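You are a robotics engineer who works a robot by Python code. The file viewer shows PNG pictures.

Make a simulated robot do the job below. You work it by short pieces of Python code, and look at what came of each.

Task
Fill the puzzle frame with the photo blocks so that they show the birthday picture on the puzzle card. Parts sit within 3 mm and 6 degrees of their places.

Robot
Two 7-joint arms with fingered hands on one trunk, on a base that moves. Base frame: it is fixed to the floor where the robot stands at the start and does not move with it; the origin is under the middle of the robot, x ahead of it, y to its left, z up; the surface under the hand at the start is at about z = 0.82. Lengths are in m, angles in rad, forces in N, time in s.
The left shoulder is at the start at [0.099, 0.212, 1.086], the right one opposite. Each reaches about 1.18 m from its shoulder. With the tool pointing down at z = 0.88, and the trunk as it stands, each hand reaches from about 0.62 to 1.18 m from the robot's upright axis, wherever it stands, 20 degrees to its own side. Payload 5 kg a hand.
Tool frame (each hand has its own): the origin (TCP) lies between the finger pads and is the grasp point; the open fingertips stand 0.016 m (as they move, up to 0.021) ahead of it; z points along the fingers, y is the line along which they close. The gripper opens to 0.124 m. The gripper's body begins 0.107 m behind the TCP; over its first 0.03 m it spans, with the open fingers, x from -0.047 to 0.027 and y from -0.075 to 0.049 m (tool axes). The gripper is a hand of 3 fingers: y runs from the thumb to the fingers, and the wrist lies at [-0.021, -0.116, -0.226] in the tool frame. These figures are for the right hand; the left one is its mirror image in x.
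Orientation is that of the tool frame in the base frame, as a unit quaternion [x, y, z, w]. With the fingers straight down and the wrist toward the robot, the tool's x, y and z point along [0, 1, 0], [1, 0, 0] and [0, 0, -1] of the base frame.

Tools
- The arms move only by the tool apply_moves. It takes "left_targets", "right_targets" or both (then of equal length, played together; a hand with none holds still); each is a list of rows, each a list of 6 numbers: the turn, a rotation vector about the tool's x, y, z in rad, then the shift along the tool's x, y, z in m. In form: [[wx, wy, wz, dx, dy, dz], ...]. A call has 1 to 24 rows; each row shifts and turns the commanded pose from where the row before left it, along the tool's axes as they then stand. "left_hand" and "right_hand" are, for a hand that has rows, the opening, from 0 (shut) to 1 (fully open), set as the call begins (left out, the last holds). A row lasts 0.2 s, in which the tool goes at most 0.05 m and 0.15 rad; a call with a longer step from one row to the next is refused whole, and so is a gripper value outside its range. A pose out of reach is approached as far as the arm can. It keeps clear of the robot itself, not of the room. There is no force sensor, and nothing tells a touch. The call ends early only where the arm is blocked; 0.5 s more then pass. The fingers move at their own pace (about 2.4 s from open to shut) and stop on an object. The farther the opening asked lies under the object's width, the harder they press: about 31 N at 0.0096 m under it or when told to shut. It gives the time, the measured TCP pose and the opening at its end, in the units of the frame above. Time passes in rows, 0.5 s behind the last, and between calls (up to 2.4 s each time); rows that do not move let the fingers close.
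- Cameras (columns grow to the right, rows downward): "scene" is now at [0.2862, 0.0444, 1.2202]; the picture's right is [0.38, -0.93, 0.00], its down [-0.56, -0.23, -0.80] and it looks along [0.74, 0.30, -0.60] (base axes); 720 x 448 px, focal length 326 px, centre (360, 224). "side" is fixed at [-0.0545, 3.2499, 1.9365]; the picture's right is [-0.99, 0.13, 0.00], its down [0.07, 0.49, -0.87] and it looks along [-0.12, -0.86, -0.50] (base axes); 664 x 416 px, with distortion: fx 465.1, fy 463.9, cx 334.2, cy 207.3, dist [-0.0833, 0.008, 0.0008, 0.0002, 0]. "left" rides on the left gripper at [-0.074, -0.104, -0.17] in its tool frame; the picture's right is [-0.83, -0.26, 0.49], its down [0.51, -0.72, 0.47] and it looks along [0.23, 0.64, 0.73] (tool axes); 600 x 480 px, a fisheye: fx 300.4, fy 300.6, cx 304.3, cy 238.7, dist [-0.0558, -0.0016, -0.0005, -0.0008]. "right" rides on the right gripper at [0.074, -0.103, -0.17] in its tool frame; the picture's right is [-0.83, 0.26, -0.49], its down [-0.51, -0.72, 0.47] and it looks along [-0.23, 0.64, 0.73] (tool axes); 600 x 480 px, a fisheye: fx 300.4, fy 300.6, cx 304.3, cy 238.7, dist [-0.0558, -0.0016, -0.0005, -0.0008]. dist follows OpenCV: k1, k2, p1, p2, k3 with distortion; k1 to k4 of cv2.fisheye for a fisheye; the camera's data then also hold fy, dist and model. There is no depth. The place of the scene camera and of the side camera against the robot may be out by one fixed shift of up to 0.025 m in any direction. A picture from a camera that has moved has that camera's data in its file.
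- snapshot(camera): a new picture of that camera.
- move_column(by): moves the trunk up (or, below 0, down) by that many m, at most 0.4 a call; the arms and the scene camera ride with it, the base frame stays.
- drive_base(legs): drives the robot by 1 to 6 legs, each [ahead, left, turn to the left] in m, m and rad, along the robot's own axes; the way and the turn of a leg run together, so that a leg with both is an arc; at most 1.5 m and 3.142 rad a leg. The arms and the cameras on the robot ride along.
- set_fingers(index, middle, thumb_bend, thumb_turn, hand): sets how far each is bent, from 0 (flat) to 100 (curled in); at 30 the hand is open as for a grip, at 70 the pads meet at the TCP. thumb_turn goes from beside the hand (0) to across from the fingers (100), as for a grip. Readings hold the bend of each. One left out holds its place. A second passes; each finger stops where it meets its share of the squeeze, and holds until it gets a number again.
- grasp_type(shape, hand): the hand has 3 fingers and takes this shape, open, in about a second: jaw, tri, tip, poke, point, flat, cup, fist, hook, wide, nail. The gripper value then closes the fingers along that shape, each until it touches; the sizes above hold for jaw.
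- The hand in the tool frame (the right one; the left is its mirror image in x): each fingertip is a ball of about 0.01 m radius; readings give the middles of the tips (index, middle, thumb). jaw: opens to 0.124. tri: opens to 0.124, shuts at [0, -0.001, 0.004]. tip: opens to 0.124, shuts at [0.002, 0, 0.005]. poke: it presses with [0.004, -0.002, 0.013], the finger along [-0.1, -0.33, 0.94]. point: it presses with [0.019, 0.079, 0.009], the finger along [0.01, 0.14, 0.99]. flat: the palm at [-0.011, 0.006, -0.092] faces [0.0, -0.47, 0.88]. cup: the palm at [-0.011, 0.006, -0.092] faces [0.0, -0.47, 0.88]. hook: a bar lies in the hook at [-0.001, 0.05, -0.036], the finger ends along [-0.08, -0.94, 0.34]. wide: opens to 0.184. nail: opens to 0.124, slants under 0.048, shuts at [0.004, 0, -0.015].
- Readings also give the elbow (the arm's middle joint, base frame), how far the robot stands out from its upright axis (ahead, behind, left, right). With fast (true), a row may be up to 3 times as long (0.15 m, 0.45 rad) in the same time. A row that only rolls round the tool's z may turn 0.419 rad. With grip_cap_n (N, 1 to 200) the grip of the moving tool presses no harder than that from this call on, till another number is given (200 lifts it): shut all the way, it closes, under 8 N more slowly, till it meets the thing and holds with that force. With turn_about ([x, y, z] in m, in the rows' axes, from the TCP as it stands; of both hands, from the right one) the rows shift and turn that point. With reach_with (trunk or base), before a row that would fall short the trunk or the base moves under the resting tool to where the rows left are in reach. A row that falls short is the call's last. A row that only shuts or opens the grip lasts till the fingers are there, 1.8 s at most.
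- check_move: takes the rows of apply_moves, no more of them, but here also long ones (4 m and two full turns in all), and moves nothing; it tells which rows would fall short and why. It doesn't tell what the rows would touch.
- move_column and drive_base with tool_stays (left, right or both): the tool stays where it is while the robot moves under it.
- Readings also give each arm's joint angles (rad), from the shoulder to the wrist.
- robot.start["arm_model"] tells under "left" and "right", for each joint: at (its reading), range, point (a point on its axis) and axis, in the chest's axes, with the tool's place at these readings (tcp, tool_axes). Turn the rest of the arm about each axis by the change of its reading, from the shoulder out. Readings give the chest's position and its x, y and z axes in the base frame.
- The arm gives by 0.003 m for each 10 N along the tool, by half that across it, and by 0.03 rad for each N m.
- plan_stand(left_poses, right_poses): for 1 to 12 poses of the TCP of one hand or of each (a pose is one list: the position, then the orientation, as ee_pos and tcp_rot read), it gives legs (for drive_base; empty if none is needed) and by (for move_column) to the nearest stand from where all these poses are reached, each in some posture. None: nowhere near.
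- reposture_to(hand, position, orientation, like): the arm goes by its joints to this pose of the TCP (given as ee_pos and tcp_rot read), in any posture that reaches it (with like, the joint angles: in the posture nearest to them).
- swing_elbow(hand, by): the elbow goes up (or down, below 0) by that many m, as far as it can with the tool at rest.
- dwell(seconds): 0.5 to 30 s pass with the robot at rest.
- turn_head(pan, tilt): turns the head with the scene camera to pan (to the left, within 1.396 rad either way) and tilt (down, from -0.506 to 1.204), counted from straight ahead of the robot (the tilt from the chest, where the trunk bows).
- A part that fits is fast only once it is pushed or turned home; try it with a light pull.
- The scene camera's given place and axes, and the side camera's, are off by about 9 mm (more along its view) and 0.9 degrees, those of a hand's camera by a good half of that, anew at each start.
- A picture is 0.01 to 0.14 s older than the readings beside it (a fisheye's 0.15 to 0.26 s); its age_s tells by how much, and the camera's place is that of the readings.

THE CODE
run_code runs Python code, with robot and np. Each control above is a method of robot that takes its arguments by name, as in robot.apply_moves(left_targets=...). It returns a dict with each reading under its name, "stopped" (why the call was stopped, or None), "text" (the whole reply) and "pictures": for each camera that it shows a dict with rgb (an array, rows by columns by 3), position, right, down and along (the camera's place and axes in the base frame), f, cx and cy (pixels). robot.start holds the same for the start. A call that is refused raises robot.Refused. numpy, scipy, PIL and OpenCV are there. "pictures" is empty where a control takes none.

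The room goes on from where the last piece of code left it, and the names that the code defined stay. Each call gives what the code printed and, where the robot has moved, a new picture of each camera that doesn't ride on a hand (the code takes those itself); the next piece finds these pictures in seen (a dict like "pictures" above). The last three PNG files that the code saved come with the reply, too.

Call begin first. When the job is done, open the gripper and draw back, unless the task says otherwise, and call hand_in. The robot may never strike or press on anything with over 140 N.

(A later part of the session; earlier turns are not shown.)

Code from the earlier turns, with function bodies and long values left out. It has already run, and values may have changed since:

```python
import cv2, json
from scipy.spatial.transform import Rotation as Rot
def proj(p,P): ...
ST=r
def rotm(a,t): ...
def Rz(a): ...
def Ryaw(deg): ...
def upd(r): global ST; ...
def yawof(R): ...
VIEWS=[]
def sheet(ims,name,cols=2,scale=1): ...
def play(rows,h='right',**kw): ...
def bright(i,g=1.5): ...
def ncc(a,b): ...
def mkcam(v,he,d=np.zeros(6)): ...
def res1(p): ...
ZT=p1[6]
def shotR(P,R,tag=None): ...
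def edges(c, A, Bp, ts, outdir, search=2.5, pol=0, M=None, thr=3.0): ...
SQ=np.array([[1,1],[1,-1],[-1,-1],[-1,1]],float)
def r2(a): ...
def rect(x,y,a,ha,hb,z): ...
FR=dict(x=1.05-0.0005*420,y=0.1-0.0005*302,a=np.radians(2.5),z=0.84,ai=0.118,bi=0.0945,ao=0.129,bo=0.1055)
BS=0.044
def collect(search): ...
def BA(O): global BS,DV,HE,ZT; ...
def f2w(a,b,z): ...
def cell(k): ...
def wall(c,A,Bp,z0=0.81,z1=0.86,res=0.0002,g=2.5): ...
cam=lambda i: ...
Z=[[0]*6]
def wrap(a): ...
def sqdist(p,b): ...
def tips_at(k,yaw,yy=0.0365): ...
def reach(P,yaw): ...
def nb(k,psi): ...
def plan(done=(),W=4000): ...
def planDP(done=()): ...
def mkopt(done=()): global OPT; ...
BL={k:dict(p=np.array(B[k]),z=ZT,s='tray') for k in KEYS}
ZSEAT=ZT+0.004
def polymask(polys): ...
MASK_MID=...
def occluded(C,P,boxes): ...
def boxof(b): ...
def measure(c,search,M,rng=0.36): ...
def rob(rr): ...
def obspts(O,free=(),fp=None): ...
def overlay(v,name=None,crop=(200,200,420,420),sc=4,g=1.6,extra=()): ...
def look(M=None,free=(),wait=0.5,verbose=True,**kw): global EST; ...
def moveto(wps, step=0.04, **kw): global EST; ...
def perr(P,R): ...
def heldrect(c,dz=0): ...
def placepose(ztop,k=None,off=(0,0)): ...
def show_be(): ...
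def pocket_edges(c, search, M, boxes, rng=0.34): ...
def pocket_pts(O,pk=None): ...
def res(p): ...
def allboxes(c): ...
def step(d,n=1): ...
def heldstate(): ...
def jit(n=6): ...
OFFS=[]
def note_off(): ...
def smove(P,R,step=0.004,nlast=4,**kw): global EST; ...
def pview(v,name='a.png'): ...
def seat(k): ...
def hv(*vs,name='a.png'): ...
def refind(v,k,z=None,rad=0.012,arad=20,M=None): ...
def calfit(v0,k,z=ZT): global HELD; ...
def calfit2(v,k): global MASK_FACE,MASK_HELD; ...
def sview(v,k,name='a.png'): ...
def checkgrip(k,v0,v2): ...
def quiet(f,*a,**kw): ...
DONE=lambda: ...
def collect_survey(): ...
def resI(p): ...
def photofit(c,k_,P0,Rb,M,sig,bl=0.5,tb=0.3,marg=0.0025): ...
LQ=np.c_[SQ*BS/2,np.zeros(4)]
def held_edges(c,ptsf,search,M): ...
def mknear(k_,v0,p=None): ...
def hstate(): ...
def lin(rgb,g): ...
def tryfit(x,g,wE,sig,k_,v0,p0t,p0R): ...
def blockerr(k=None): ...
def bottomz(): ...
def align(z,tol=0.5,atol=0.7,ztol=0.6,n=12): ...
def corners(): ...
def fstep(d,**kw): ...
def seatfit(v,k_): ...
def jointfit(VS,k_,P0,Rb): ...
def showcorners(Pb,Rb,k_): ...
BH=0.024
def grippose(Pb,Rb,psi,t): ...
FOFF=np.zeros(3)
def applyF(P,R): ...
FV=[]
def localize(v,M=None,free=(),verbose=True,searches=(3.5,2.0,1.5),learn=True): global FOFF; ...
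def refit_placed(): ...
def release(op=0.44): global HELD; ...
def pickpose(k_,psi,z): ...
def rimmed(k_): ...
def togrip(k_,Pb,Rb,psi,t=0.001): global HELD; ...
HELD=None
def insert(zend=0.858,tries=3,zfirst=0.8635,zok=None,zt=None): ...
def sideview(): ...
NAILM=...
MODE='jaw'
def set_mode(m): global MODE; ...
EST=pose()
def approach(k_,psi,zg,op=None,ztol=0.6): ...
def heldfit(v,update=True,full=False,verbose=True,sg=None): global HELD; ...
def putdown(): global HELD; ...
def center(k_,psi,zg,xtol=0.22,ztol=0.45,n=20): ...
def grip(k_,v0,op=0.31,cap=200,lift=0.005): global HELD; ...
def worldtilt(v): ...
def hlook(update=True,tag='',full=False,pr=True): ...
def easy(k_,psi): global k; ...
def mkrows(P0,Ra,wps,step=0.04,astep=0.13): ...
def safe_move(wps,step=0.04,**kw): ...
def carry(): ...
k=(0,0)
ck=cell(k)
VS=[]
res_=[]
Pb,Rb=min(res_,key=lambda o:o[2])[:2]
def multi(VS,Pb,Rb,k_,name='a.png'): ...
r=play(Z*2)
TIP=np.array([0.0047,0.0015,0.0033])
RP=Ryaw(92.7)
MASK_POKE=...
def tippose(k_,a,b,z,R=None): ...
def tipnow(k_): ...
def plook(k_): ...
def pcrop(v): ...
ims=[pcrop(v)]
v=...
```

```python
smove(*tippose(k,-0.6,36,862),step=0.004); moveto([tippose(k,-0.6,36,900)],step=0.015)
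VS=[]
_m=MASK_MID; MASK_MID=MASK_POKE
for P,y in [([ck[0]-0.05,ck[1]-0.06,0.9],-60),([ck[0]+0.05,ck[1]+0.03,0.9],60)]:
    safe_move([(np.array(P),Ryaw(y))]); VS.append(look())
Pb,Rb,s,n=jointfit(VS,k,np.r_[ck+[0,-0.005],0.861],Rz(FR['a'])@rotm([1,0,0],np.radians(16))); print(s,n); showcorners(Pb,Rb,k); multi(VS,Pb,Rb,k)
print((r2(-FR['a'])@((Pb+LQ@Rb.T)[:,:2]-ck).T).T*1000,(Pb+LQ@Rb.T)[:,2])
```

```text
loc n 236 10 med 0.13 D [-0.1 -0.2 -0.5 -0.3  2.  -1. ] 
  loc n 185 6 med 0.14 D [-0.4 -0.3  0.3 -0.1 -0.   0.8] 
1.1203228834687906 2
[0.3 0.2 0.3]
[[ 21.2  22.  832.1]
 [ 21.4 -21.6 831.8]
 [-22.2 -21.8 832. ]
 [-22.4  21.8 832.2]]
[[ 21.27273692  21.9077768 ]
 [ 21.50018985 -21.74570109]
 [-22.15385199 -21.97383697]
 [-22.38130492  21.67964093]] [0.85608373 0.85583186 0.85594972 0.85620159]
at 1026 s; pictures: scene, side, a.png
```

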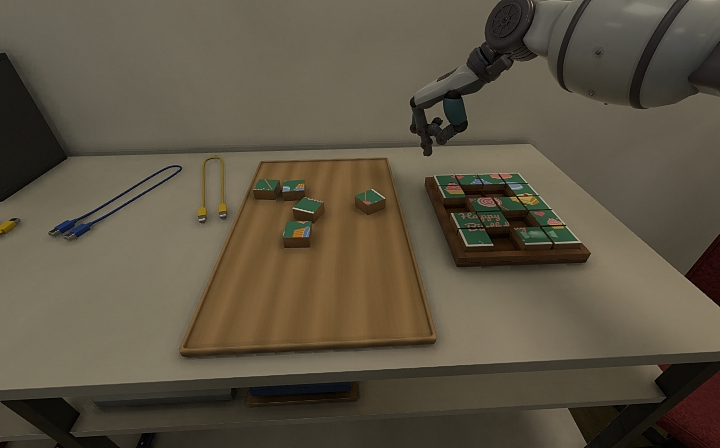

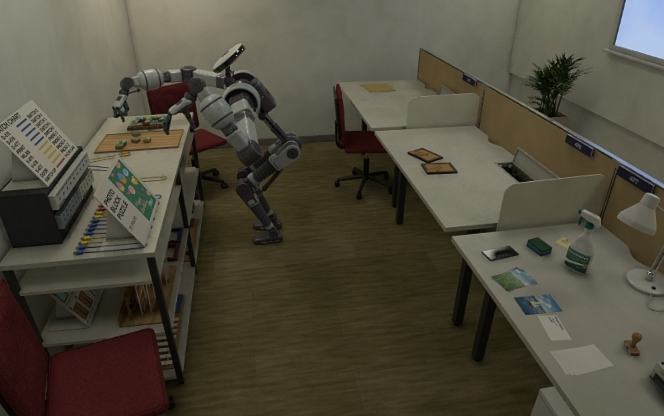

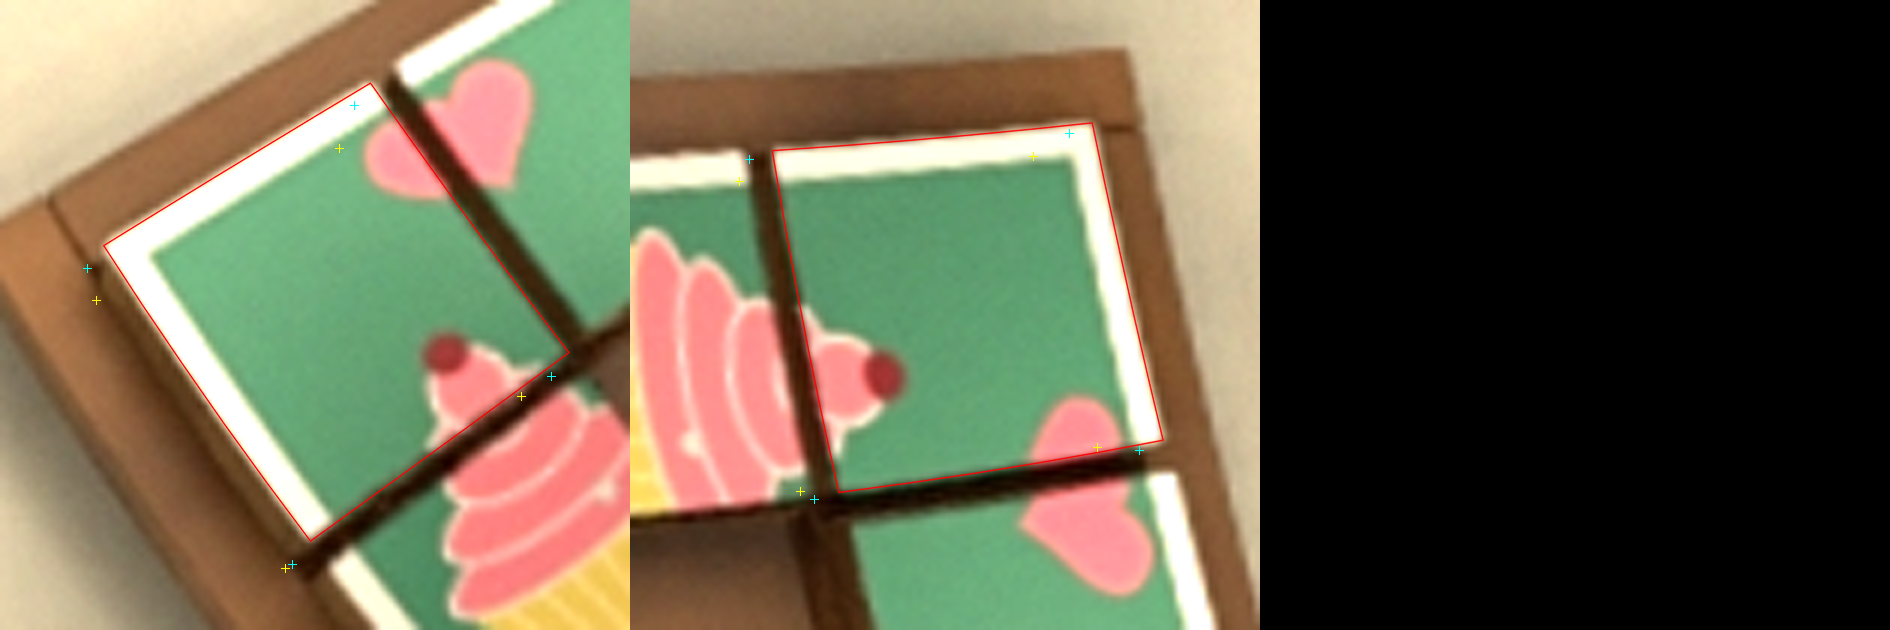

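```python
MASK_MID=_m
BL[k].update(s='placed',p=np.r_[Pb[:2],np.arctan2(Rb[1,0],Rb[0,0])],z=ZSEAT,since=len(FV))
def release(op=0.44):
    global HELD
    k_=HELD['k']; r=play(Z,right_hand=op); r=play(Z); ck_=cell(k_)
    BL[k_].update(s='stuck'); HELD=None
    P,R=EST; y=yawof(R); moveto([(P+[0,0,0.012],R,0.006),(np.r_[P[:2],0.895],R,0.012)])
    VS_=[]
    for yy in (y,y-75 if y>0 else y+75):
        Ry=Ryaw(yy); safe_move([(np.r_[ck_-Ry[:2,0]*0.035+Ry[:2,1]*0.03,0.9],Ry)]); VS_.append(look(verbose=False))
    Pb_,Rb_,s,n=jointfit(VS_,k_,np.r_[ck_,ZSEAT],Rz(FR['a'])); a=np.degrees(Rot.from_matrix(Rz(-FR['a'])@Rb_).as_rotvec())
    print('seat',k_,(r2(-FR['a'])@(Pb_[:2]-ck_)*1000).round(2),'dz %.1f'%((Pb_[2]-ZSEAT)*1000),a.round(1),'res %.1f'%s,n,'FOFF',(FOFF*1000).round(1))
    multi(VS_,Pb_,Rb_,k_,'seat.png'); release.VS=VS_
    if s>4.5 or abs(Pb_[2]-ZSEAT)>0.0015 or np.abs(a[:2]).max()>2.5: raise RuntimeError('not seated')
    BL[k_].update(s='placed',p=np.r_[Pb_[:2],np.arctan2(Rb_[1,0],Rb_[0,0])],z=ZSEAT,since=len(FV)); refit_placed()
def insert(zend=0.858,tries=4,zfirst=0.8638,zok=None,zt=None):
    k_=HELD['k']; zc=0.8675 if rimmed(k_) else 0.8657; zok=zend+0.0012 if zok is None else zok; tz=HELD['t'][2]; zt=zc+0.0015 if zt is None else zt; bias=np.zeros(2)
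    for attempt in range(tries):
        off=r2(FR['a'])@bias/1000
        for z in (max(0.874,zt+0.004),max(0.871,zt+0.0015)): smove(*placepose(z,off=off)); v,e,a=hlook(pr=False); note_off()
        tol,ztol=0.35,0.7
        for i in range(14):
            smove(*placepose(zt,off=off+np.random.uniform(-.00015,.00015,2)),nlast=8); v,e,a=hlook(pr=False); note_off()
            if np.abs(e[:2]-bias).max()<tol and abs(a[2])<0.55 and abs(e[2]-zt*1000)<ztol and np.abs(a[:2]).max()<1.5: break
            tol+=0.02; ztol+=0.02
        print(' aligned',i+1,e.round(2),a.round(1),'lsd',(v['lsd'][:3]*1000).round(2),'lean',np.degrees(np.arcsin(HELD['R'][:2,2])).round(1))
        lat=np.zeros(2); zcmd=max(zend,zfirst); Pt,Rt=placepose(0.0,off=off); ok=False; nc=0; dy=0
        ray=r2(-FR['a'])@(Rt[:2,:2]@np.array([-0.6,0.8])); aim=[0,1,-1,0]
        for j in range(10):
            smove(Pt+np.r_[r2(FR['a'])@lat,zcmd],Rz(np.radians(dy))@Rt,step=0.006,nlast=8)
            v=look(verbose=False); p,m=heldfit(v,False,True,False); keep=(HELD['t'],HELD['R']); HELD['t'],HELD['R']=v['hp']; e,a=blockerr(); bz=bottomz(); HELD['t'],HELD['R']=keep
            if v['ph']>2.9: pview(v); raise RuntimeError('fit poor')
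            p1,_=heldfit(v,False,False,False); HELD['t'],HELD['R']=v['hp']; e1,a1=blockerr(); HELD['t'],HELD['R']=keep
            ztool=blockerr()[0][2]
            print('  cmd %.1f'%(zcmd*1000),e1.round(2),'free',e.round(1),a.round(1),'hand',(p[:3]*1000).round(1),np.degrees(p[3:]).round(1),'tcp %.1f'%(EST[0][2]*1000))
            tl=np.degrees(np.abs(p[3:5]).max()); sh=np.abs(p1[:2]).max()*1000
            if tl>3.3 or abs(p[2])>0.002 or sh>1.2:
                up=(SQ*(bz-bz.mean())[:,None]).sum(0)
                if np.linalg.norm(up)>4: bias=np.clip(bias-0.3*up/np.linalg.norm(up),-.5,.5)
                print('   turned in the hand; bias',bias.round(2)); break
            if ztool<zok*1000 and e[2]<zok*1000+0.8: ok=True; break
            if ztool-zcmd*1000<1.1 and tl<2.8 and e[2]-zcmd*1000<1.8 and zcmd>zend: zcmd=max(zend,zcmd-(0.002 if zcmd>0.862 else 0.0035))
            else:
                if nc>=4: break
                lat=np.clip(lat+np.clip(ray*0.5*aim[nc]-(e1[:2]-bias),-.7,.7)/1000,-.001,.001); dy=np.clip(dy-0.7*a1[2],-1.2,1.2); nc+=1; print('   caught, shift',(lat*1000).round(1))
        if ok: return v
        smove(Pt+[0,0,0.876],Rt,nlast=8); v,e,a=hlook(True,' out',True)
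        HELD['R0']=HELD['R'].copy(); HELD['z0']=0.5*(HELD['z0']+HELD['t'][2])
        if abs(HELD['t'][2]-tz)>0.002: raise RuntimeError('grip changed')
    raise RuntimeError('did not enter')
safe_move([([0.85,0.2,0.94],Ryaw(60))])
NAILM['XO']=0.0021; set_mode('nail'); play(Z,right_hand=0.385)
def nailpick(k_,psi):
    global k
    k=k_; print('=====',k_,psi)
    approach(k_,psi,ZT-0.0082,ztol=0.8); v0=center(k_,psi,ZT-0.0082,0.4,0.45)
    return grip(k_,v0,0.262,200,0.006)
v1,v2=nailpick((4,1),90)
P,R=EST
for d,dy in (([-.02,-.02,0],10),([0,0,0],0)):
    moveto([(P+d,Rz(np.radians(dy))@R)],step=0.02); v=look(verbose=False); heldfit(v,False,True); print(ST['right_grip_width'])
hv(v1,v)
```

```text
===== (4, 1) 90
at grip (4, 1) (array([-0.35, -0.59, -0.05]), array([0.12, 0.09, 0.19])) lsd [0.09 0.09 0.16]
centred 2 [-0.27  0.52 -0.04] [0.19 0.2  0.23]
  width 0.0353 t [ 2.49 -0.68 -7.69] p 1.4 [[0.0039, 0.028, -0.0136], [-0.0132, -0.0017, -0.0724], [0.0024, -0.0301, -0.0157]]
  held n 27 med 0.12 photo 1.2 shift [-0.08  0.02  0.54] [-0.37 -2.25 -0.25] sd [0.3  0.42 0.72 0.55 0.59 0.22]
  held n 27 med 0.15 photo 1.4 shift [-0.36  0.5   0.82] [ 0.44 -1.27  0.21] sd [0.29 0.41 0.69 0.53 0.56 0.22]
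0.0352
  held n 27 med 0.08 photo 1.3 shift [-0.07  0.2   0.23] [ 0.1  -0.82  0.09] sd [0.28 0.41 0.68 0.55 0.55 0.23]
0.0352
at 1045 s; pictures: scene, side, a.png
```

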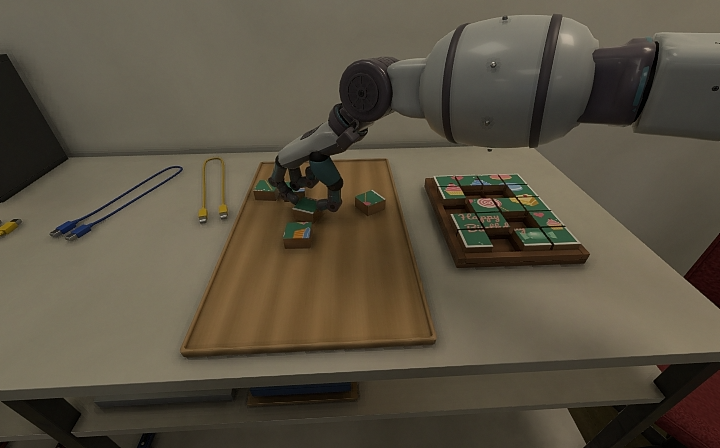

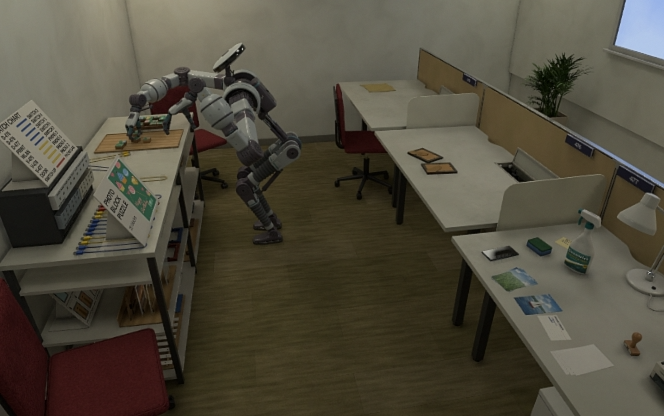

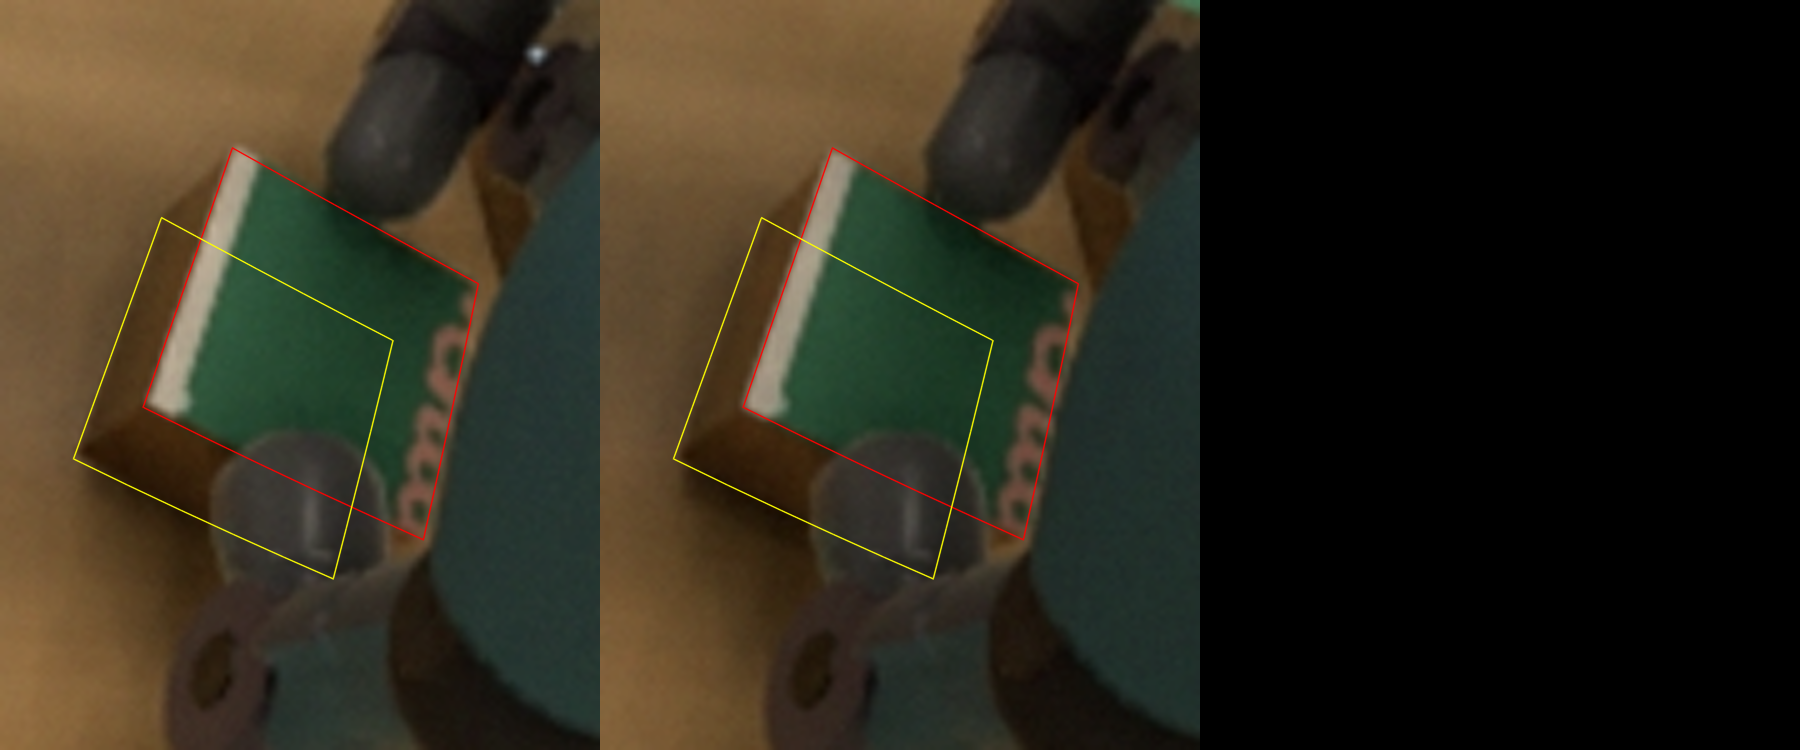

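```python
hlook(); carry(); v=insert(0.8615,zok=0.8627); pview(v)
```

```text
[118.89 330.16 855.47] [ -0.6  -2.4 -25. ] | hand [-0.05  0.12  0.12] [ 0.2 -1.   0.1] e0.10 p1.3 w 0.0352 tz -7.65
 [ 64.24 196.77 904.03] [ -3.1  -5.3 -11.6] | hand [0.23 0.37 0.61] [ 2.3 -3.2  1.4] e0.32 p1.6 w 0.0356 tz -7.04
hover [ -0.89  -3.71 884.01] [-1.6 -2.9  0.1] | hand [-0.29  0.32  0.46] [ 1.8 -2.8  0.4] e0.33 p1.6 w 0.0358 tz -6.59
 aligned 8 [ -0.07  -0.2  869.53] [-0.6 -0.3 -0.2] lsd [0.08 0.06 0.16] lean [7.1 3.6]
  cmd 863.8 [ -0.24   0.32 864.42] free [ -1.4   0.3 865.3] [0.9 4.4 1.4] hand [-0.6 -0.  -0.5] [-0.9  4.4 -1.5] tcp 858.4
   turned in the hand; bias [ 0.29 -0.07]
 out [  2.29   0.71 873.22] [-1.2 -0.8  1.2] | hand [-1.64  1.11  2.23] [ 1.4 -0.8 -1.2] e0.18 p1.4 w 0.0347 tz -3.99
Traceback (most recent call last):
  File "code87", line 2, in <module>
    hlook(); carry(); v=insert(0.8615,zok=0.8627); pview(v)
                        ~~~~~~^^^^^^^^^^^^^^^^^^^
  File "code86", line 50, in insert
    if abs(HELD['t'][2]-tz)>0.002: raise RuntimeError('grip changed')
                                   ^^^^^^^^^^^^^^^^^^^^^^^^^^^^^^^^^^
RuntimeError: grip changed
at 1067 s; pictures: scene, side
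```

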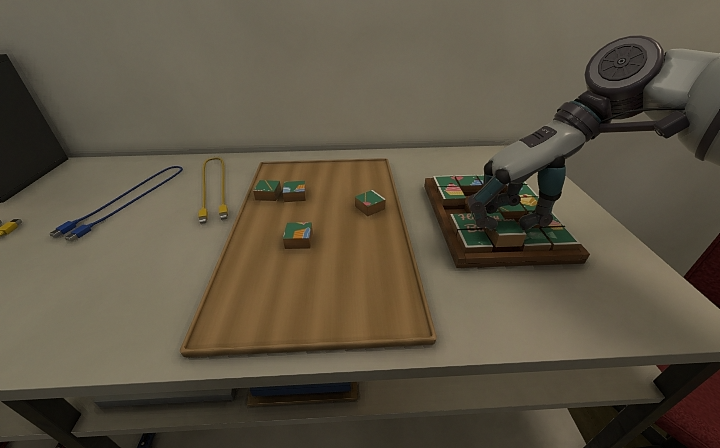

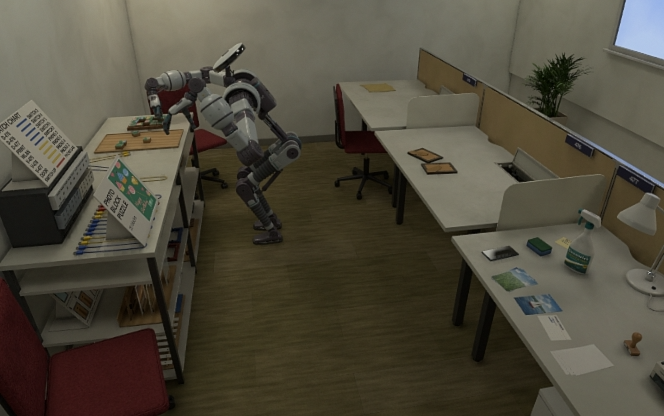

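```python
i0=max(i for i,x in enumerate(VIEWS) if x['stm']['right_grip_width']>0.045)
sel=[i0+1,i0+6,i0+7,len(VIEWS)-3,len(VIEWS)-2,len(VIEWS)-1]; ims=[]
keep=dict(HELD)
for i in sel:
    x=VIEWS[i]; HELD['t'],HELD['R']=x['hp']; ims.append(overlay(x,None,(250,230,370,360),5,2.0,extra=[(heldrect(x['c']),(255,0,0))])); print(i-i0,(x['hp'][0]*1000).round(2),np.degrees(np.arcsin(x['hp'][1][:2,2])).round(1),x['stm']['right_fingertips'][0],x['stm']['right_fingertips'][2],round(x['ph'],2))
HELD=keep
sheet(ims,'a.png',3)
```

```text
1 [ 2.49 -0.68 -7.69] [0.2 2.2] [0.0039, 0.028, -0.0136] [0.0024, -0.0301, -0.0157] 1.36
6 [ 2.9  -0.56 -7.04] [5.5 4.5] [0.0039, 0.028, -0.0136] [0.0044, -0.0301, -0.0161] 1.57
7 [ 2.61 -0.24 -6.59] [8.3 6.3] [0.0039, 0.028, -0.0136] [0.0044, -0.0301, -0.0161] 1.58
17 [ 2.87 -0.35 -6.22] [7.1 3.6] [0.0043, 0.0282, -0.0141] [0.0038, -0.0308, -0.016] 1.51
18 [ 1.82  0.02 -5.9 ] [4.8 3.8] [0.0043, 0.0282, -0.0141] [0.0024, -0.0301, -0.0158] 1.41
19 [ 1.22  0.76 -3.99] [8.  4.8] [0.0043, 0.0282, -0.0141] [0.0024, -0.0301, -0.0158] 1.4
at 1067 s; pictures: a.png
```

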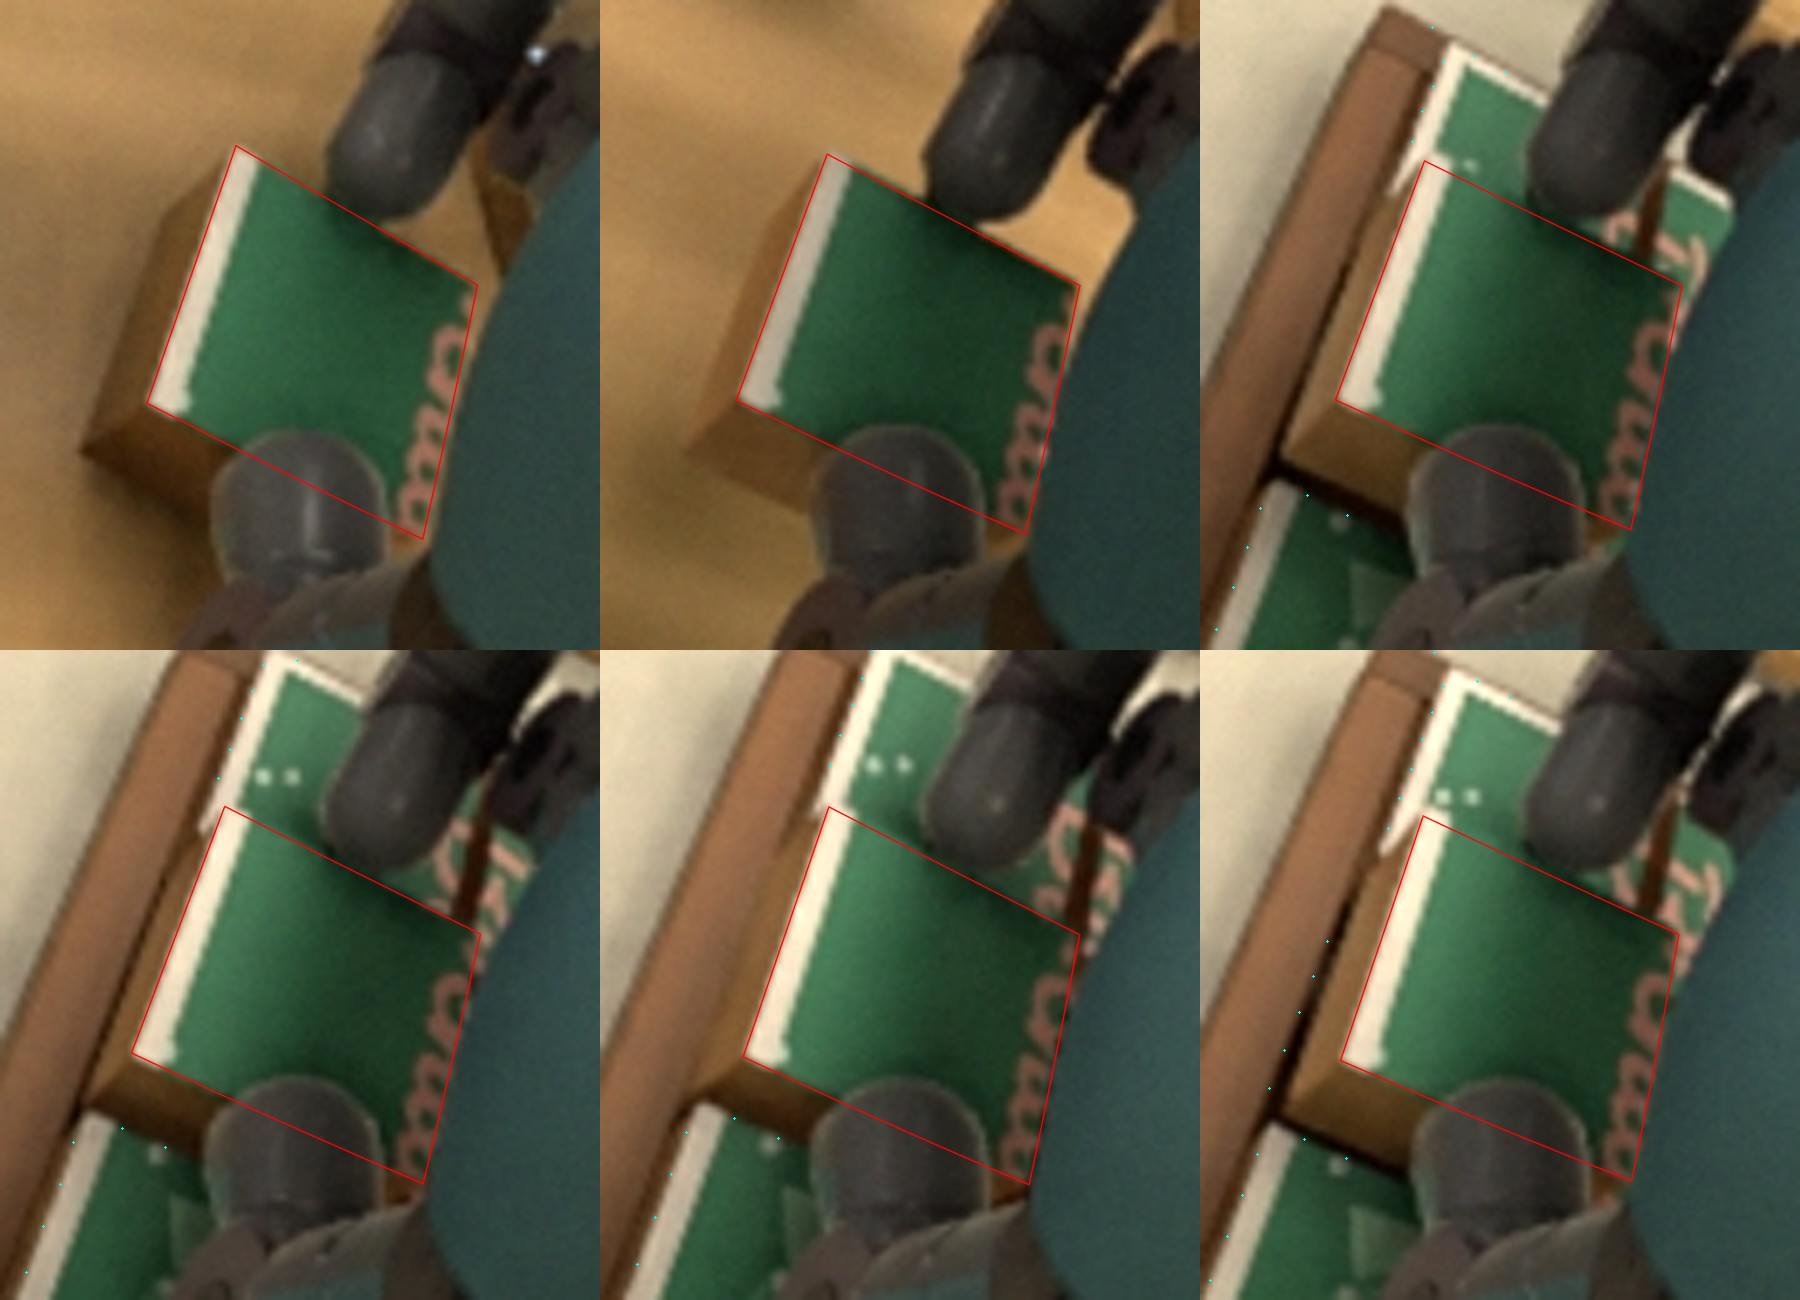

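```python
def side_segments(Rh,h):
    # block-frame segments of the two faces seen from the camera (+x and -y of the tool)
    ax=np.round(Rh.T@[1,0,0]); ay=np.round(Rh.T@[0,1,0]); ax[2]=ay[2]=0; s=BS/2; dn=np.array([0,0,-h])
    cn=(ax-ay)*s; cf=(ax+ay)*s; cr=(-ax-ay)*s
    return [('bx',cn+dn,cf+dn,ax,np.linspace(.08,.85,9)),('by',cn+dn,cr+dn,-ay,np.linspace(.07,.35,4)),('vn',cn,cn+dn,ax+ay,np.linspace(.25,.85,5)),('vf',cf,cf+dn,ay,np.linspace(.3,.85,4))]
out=[]
for i,x in enumerate(VIEWS):
    if 'hp' not in x or 'c' not in x or x['c']['tool'][0][2]<0.876 or x.get('ph',9)>2 or x['stm']['right_grip_width']>0.043 or i>i0: continue
    c=dict(x['c']); P,R=c['tool']; t,Rh=x['hp']; f=lambda l:P+R@(Rh@l+t); row=[]
    for nm,A_,B_,od,ts in side_segments(Rh,0.022):
        E=edges(c,f(A_),f(B_),ts,R@Rh@od,2.5,0,np.ones((480,600),bool),thr=2.0)
        if len(E)<3: row.append(np.nan); continue
        d=[]
        for tt,uv,n,g in E:
            q=f(A_+(B_-A_)*tt); r0=(uv-proj(c,q)[0])@n
            if nm[0]=='b': r0/=((proj(c,q-R@Rh[:,2]*0.001)[0]-proj(c,q)[0])@n)
            d.append(r0)
        row.append(np.median(d))
    out.append([i,x['stm']['right_shape']=='nail',P[1],*row])
print(np.array(out,float).round(2)); print(np.nanmedian(np.array(out,float)[:,3:],0))
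```

```text
[[154.     0.    -0.02   1.57   1.96    nan    nan]
 [155.     0.    -0.02   0.86   2.34  -0.44  -0.52]
 [171.     0.    -0.06   1.37   1.42  -0.26  -0.17]
 [186.     0.    -0.06   1.84   2.3   -0.09   0.45]
 [197.     0.    -0.07   4.26   2.23  -0.58   0.26]
 [261.     0.     0.17   1.29   0.84  -0.08  -0.09]
 [262.     0.    -0.07   1.85   1.56  -0.46   0.08]
 [281.     0.     0.17   1.45   0.5   -0.05   0.05]
 [282.     0.    -0.03   2.07   0.77  -0.04   0.18]
 [314.     0.     0.17   1.88   1.34  -0.45   0.06]
 [315.     0.     0.01   0.6    1.38   1.49  -0.19]
 [399.     1.     0.17   2.04   0.06   0.3   -0.96]
 [400.     1.    -0.08   2.38   0.1    1.74  -1.21]
 [421.     0.     0.16   0.74   1.26   0.02  -0.51]
 [422.     0.    -0.13   1.37   1.97  -0.33  -0.24]
 [441.     0.     0.17   1.73  -0.05   0.47  -0.07]
 [442.     0.    -0.13   1.29   0.11  -0.65  -0.2 ]
 [475.     0.     0.17   0.29   1.05  -0.17  -0.3 ]
 [476.     0.     0.03   2.48   1.55  -0.37  -0.15]
 [507.     0.     0.17  -0.17   0.58  -0.2   -0.63]
 [508.     0.     0.02   1.79   0.65   0.47   0.17]]
[ 1.5661383   1.26048359 -0.12724603 -0.15692298]
at 1067 s; pictures: none, as the robot has not moved
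```

```python
import inspect
def hlook(update=True,tag='',full=False,pr=True):
    v=look(verbose=False); keep=(HELD['t'],HELD['R'])
    if MODE=='nail' and update:
        heldfit(v,False,True,False); HELD['R']=v['hp'][1]; HELD['R0']=HELD['R'].copy(); v['zfree']=v['hp'][0][2]
        full=False
    p,m=heldfit(v,update,full,verbose=False); e,a=blockerr(); dR=np.degrees(Rot.from_matrix(HELD['R']@keep[1].T).as_rotvec())
    if pr: print(tag,e.round(2),a.round(1),'| t',(HELD['t']*1000).round(2),'lean',np.degrees(np.arcsin(HELD['R'][:2,2])).round(1),'e%.2f p%.1f'%(m,v['ph']),'w',ST['right_grip_width'],'zfree %.2f'%(v.get('zfree',0)*1000))
    if v['ph']>2.9 or np.abs(dR[:2]).max()>7 or ST['right_grip_width']<0.033 or HELD['R'][2,2]>-np.cos(np.radians(11)):
        HELD['t'],HELD['R']=keep; pview(v); print(v['ph'],p,dR,ST['right_grip_width']); raise RuntimeError('held block fit poor')
    v['hs']=p; return v,e,a
HELD['t']=np.array([0.0029,-0.0007,-0.0076]); HELD['z0']=-0.0076
for i in range(4): v,e,a=hlook()
pview(v); print(EST, ST['right_fingertips'])
```

```text
[  0.86  -1.26 876.44] [-1.4  0.7  1.2] | t [ 2.49 -0.94 -7.24] lean [6.5 5. ] e0.37 p1.5 w 0.0347 zfree -4.30
 [  0.67  -1.02 876.45] [-1.   1.1  1.3] | t [ 2.52 -0.89 -7.24] lean [6.1 4.6] e0.39 p1.5 w 0.0347 zfree -4.69
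 [  0.48  -0.87 876.52] [-0.7  1.5  1.3] | t [ 2.57 -0.84 -7.3 ] lean [5.8 4.3] e0.34 p1.5 w 0.0347 zfree -4.93
 [  0.72  -0.91 876.47] [-0.7  1.   1.4] | t [ 2.52 -0.86 -7.24] lean [6.2 4.3] e0.34 p1.6 w 0.0347 zfree -4.53
(array([ 0.74650565, -0.03083569,  0.86904018]), array([[-0.98932594, -0.0653539 , -0.13024231],
       [-0.07284108,  0.9959037 ,  0.05357227],
       [ 0.12620764,  0.06248742, -0.99003381]])) [[0.0043, 0.0282, -0.0141], [-0.0132, -0.0017, -0.0724], [0.0024, -0.0301, -0.0158]]
at 1069 s; pictures: scene, side, a.png
```

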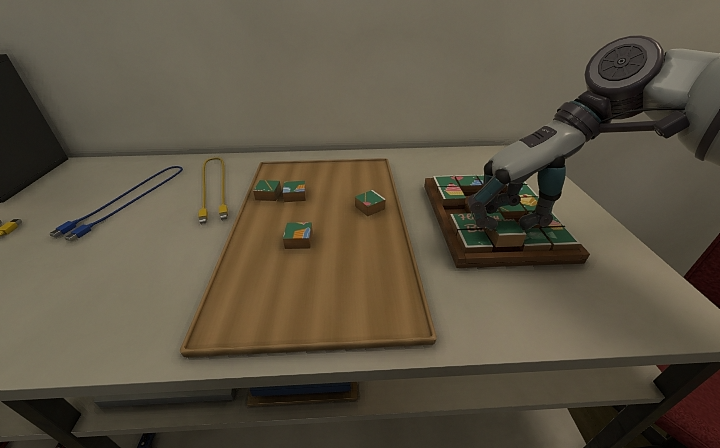

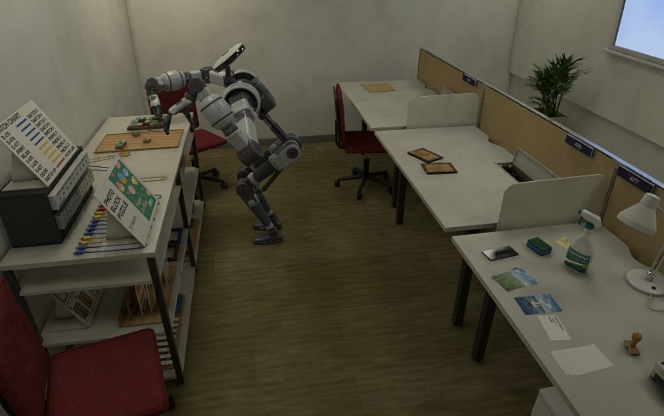

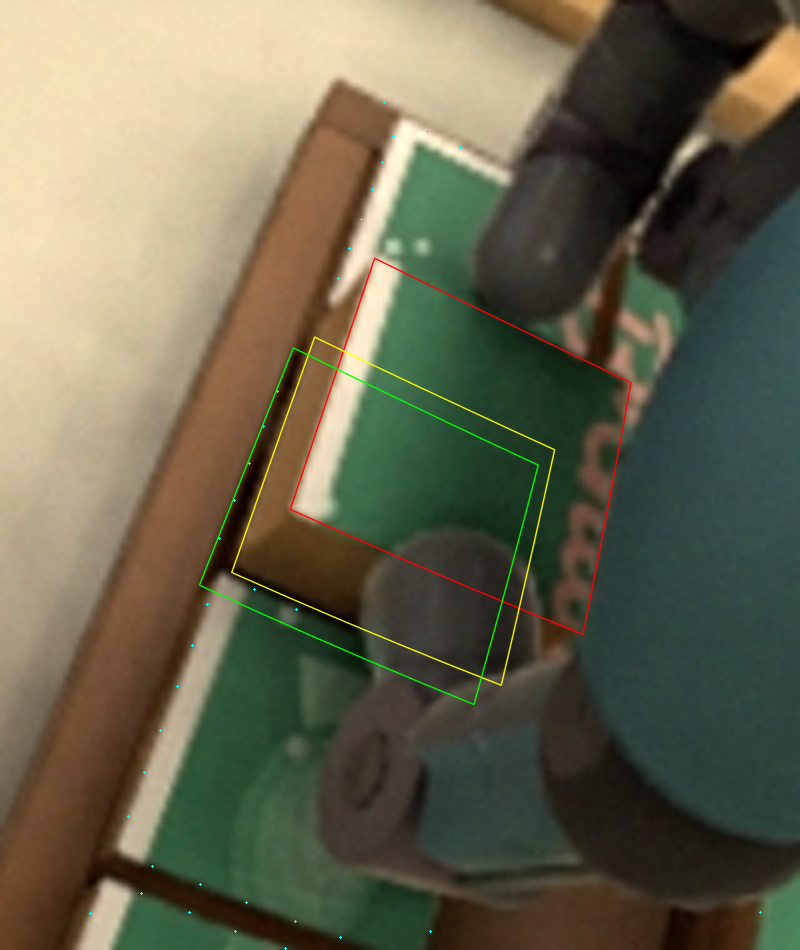

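```python
src=inspect.getsource(heldfit).replace("    off=np.zeros(6); off[2]","    if sg is not None: sig=np.array(sg)\n    off=np.zeros(6); off[2]")
import linecache
def redef(src,name):
    fn='<%s_%d>'%(name,np.random.randint(1e9)); linecache.cache[fn]=(len(src),None,src.splitlines(True),fn); exec(compile(src,fn,'exec'),globals())
redef(src,'heldfit')
SGT=[.003,.003,.0002,.08,.08,.06]
def hlook(update=True,tag='',full=False,pr=True):
    v=look(verbose=False); keep=(HELD['t'],HELD['R'])
    if MODE=='nail':
        p,m=heldfit(v,update,False,False,sg=[.003,.003,.0002,.04,.04,.06])
        if update: HELD['R0']=HELD['R'].copy()
    else: p,m=heldfit(v,update,full,verbose=False)
    e,a=blockerr(); dR=np.degrees(Rot.from_matrix(HELD['R']@keep[1].T).as_rotvec()); ft=np.array(ST['right_fingertips'])
    if pr: print(tag,e.round(2),a.round(1),'| t',(HELD['t']*1000).round(2),'lean',np.degrees(np.arcsin(HELD['R'][:2,2])).round(1),'e%.2f p%.1f'%(m,v['ph']),'w',ST['right_grip_width'],'ymid %.2f'%((ft[0,1]+ft[2,1])*500))
    if v['ph']>2.9 or np.abs(dR[:2]).max()>7 or ST['right_grip_width']<0.033 or HELD['R'][2,2]>-np.cos(np.radians(11)):
        HELD['t'],HELD['R']=keep; pview(v); print(v['ph'],p,dR,ST['right_grip_width']); raise RuntimeError('held block fit poor')
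    v['hs']=p; return v,e,a
def align(bias,zt=None,n=14):
    k_=HELD['k']; zc=0.8675 if rimmed(k_) else 0.8657; zt=zc+0.0015 if zt is None else zt
    off=r2(FR['a'])@np.array(bias)/1000
    for z in (max(0.874,zt+0.004),max(0.871,zt+0.0015)): smove(*placepose(z,off=off)); v,e,a=hlook(pr=False); note_off()
    tol,ztol=0.35,0.7
    for i in range(n):
        smove(*placepose(zt,off=off+np.random.uniform(-.00015,.00015,2)),nlast=8); v,e,a=hlook(pr=False); note_off()
        if np.abs(e[:2]-bias).max()<tol and abs(a[2])<0.55 and abs(e[2]-zt*1000)<ztol and np.abs(a[:2]).max()<1.5: break
        tol+=0.02; ztol+=0.02
    print(' aligned',i+1,e.round(2),a.round(1),'lsd',(v['lsd'][:3]*1000).round(2),'t',(HELD['t']*1000).round(2),'lean',np.degrees(np.arcsin(HELD['R'][:2,2])).round(1))
    return v
def probe(pr=True):
    v=look(verbose=False); p,m=heldfit(v,False,False,False,sg=SGT); keep=(HELD['t'],HELD['R']); HELD['t'],HELD['R']=v['hp']; e,a=blockerr(); bz=bottomz(); HELD['t'],HELD['R']=keep
    e0,a0=blockerr(); ft=np.array(ST['right_fingertips'])
    if pr: print('  rigid',e0.round(2),'seen',e.round(2),a.round(1),'hand',(p[:3]*1000).round(1),np.degrees(p[3:]).round(1),'p%.1f'%v['ph'],'ymid %.2f'%((ft[0,1]+ft[2,1])*500))
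    v.update(e=e,a=a,e0=e0,p=p,bz=bz); return v
v=align([0.25,0]); pview(v)
```

```text
aligned 4 [  0.34  -0.08 869.62] [-0.4  0.2  0.3] lsd [0.08 0.06 0.15] t [ 3.24 -1.19 -7.55] lean [5.2 2.7]
at 1075 s; pictures: scene, side, a.png
```

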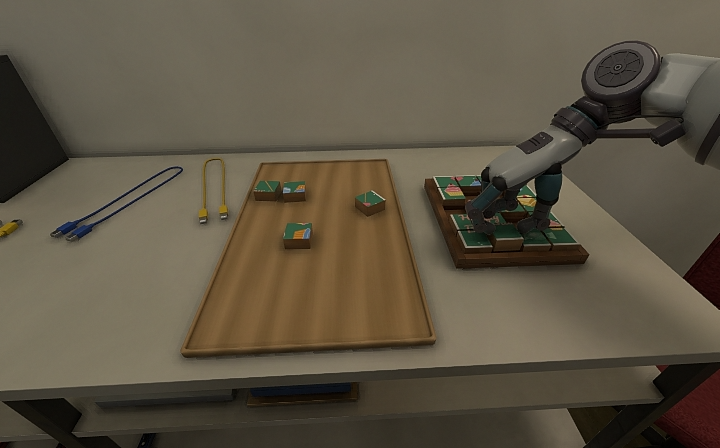

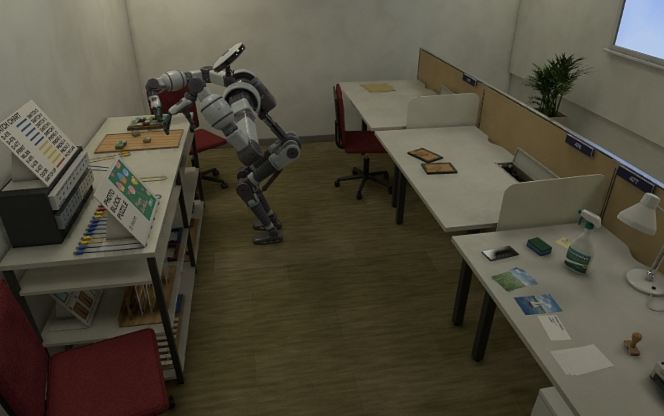

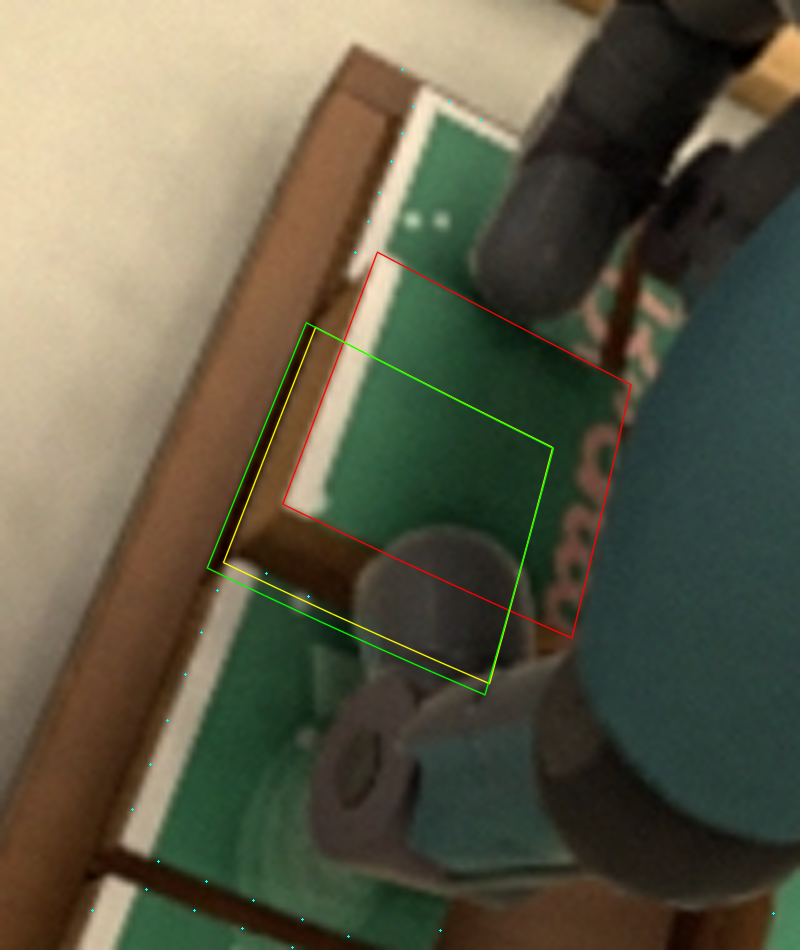

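```python
off=r2(FR['a'])@np.array([0.25,0])/1000
Pt,Rt=placepose(0.0,off=off)
for zc_ in (0.8662,0.8640):
    smove(Pt+[0,0,zc_],Rt,step=0.006,nlast=8); v=probe()
    if np.degrees(np.abs(v['p'][3:5]).max())>3.3: break
pview(v)
```

```text
rigid [  0.39   0.16 866.52] seen [  2.77  -0.31 866.46] [-0.6 -5.4  1.5] hand [-0.1 -0.3  0. ] [ 0.8 -5.4 -1.4] p1.5 ymid -0.80
at 1076 s; pictures: scene, side, a.png
```

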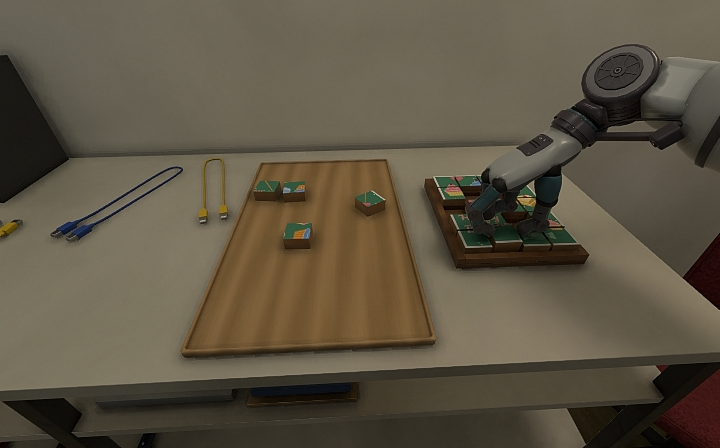

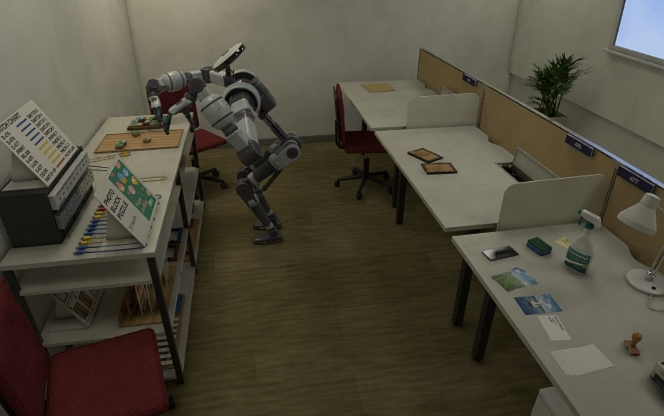

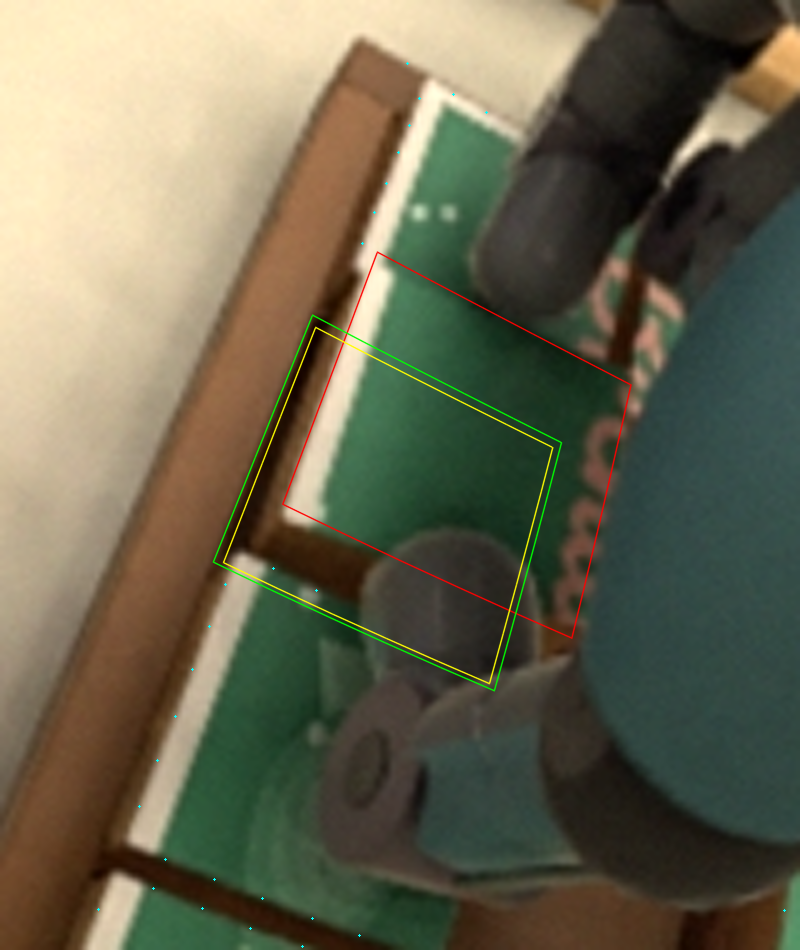

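```python
HELD['t'],HELD['R']=v['hp']; HELD['R0']=HELD['R'].copy()
v=probe(); HELD['t'],HELD['R']=v['hp']; HELD['R0']=HELD['R'].copy(); pview(v,'b.png')
def shift_to(target,ztop,dyaw=0):
    P,R=EST; e,a=blockerr(); d=np.r_[r2(FR['a'])@(np.array(target)-e[:2])/1000,ztop-e[2]/1000]
    Rn=Rz(np.radians(dyaw))@R; c=P+R@HELD['t']+d
    return smove(c-Rn@HELD['t'],Rn,step=0.004,nlast=8)
print(blockerr())
shift_to([0.6,0],0.8667,-0.7); v=probe(); pview(v)
```

```text
rigid [  2.79  -0.32 866.47] seen [  2.7    0.03 866.49] [-0.  -5.2  1.6] hand [ 0.   0.1 -0. ] [-0.5  0.2 -0.2] p1.6 ymid -0.80
(array([  2.70085188,   0.0307993 , 866.4943711 ]), array([-0.00970094, -5.20013755,  1.61757899]))
  rigid [  0.82  -0.16 866.2 ] seen [  0.99   0.07 866.21] [ 0.5 -5.5  1.3] hand [-0.1  0.  -0. ] [-0.4 -0.3 -0.2] p1.5 ymid -0.80
at 1078 s; pictures: scene, side, b.png, a.png
```

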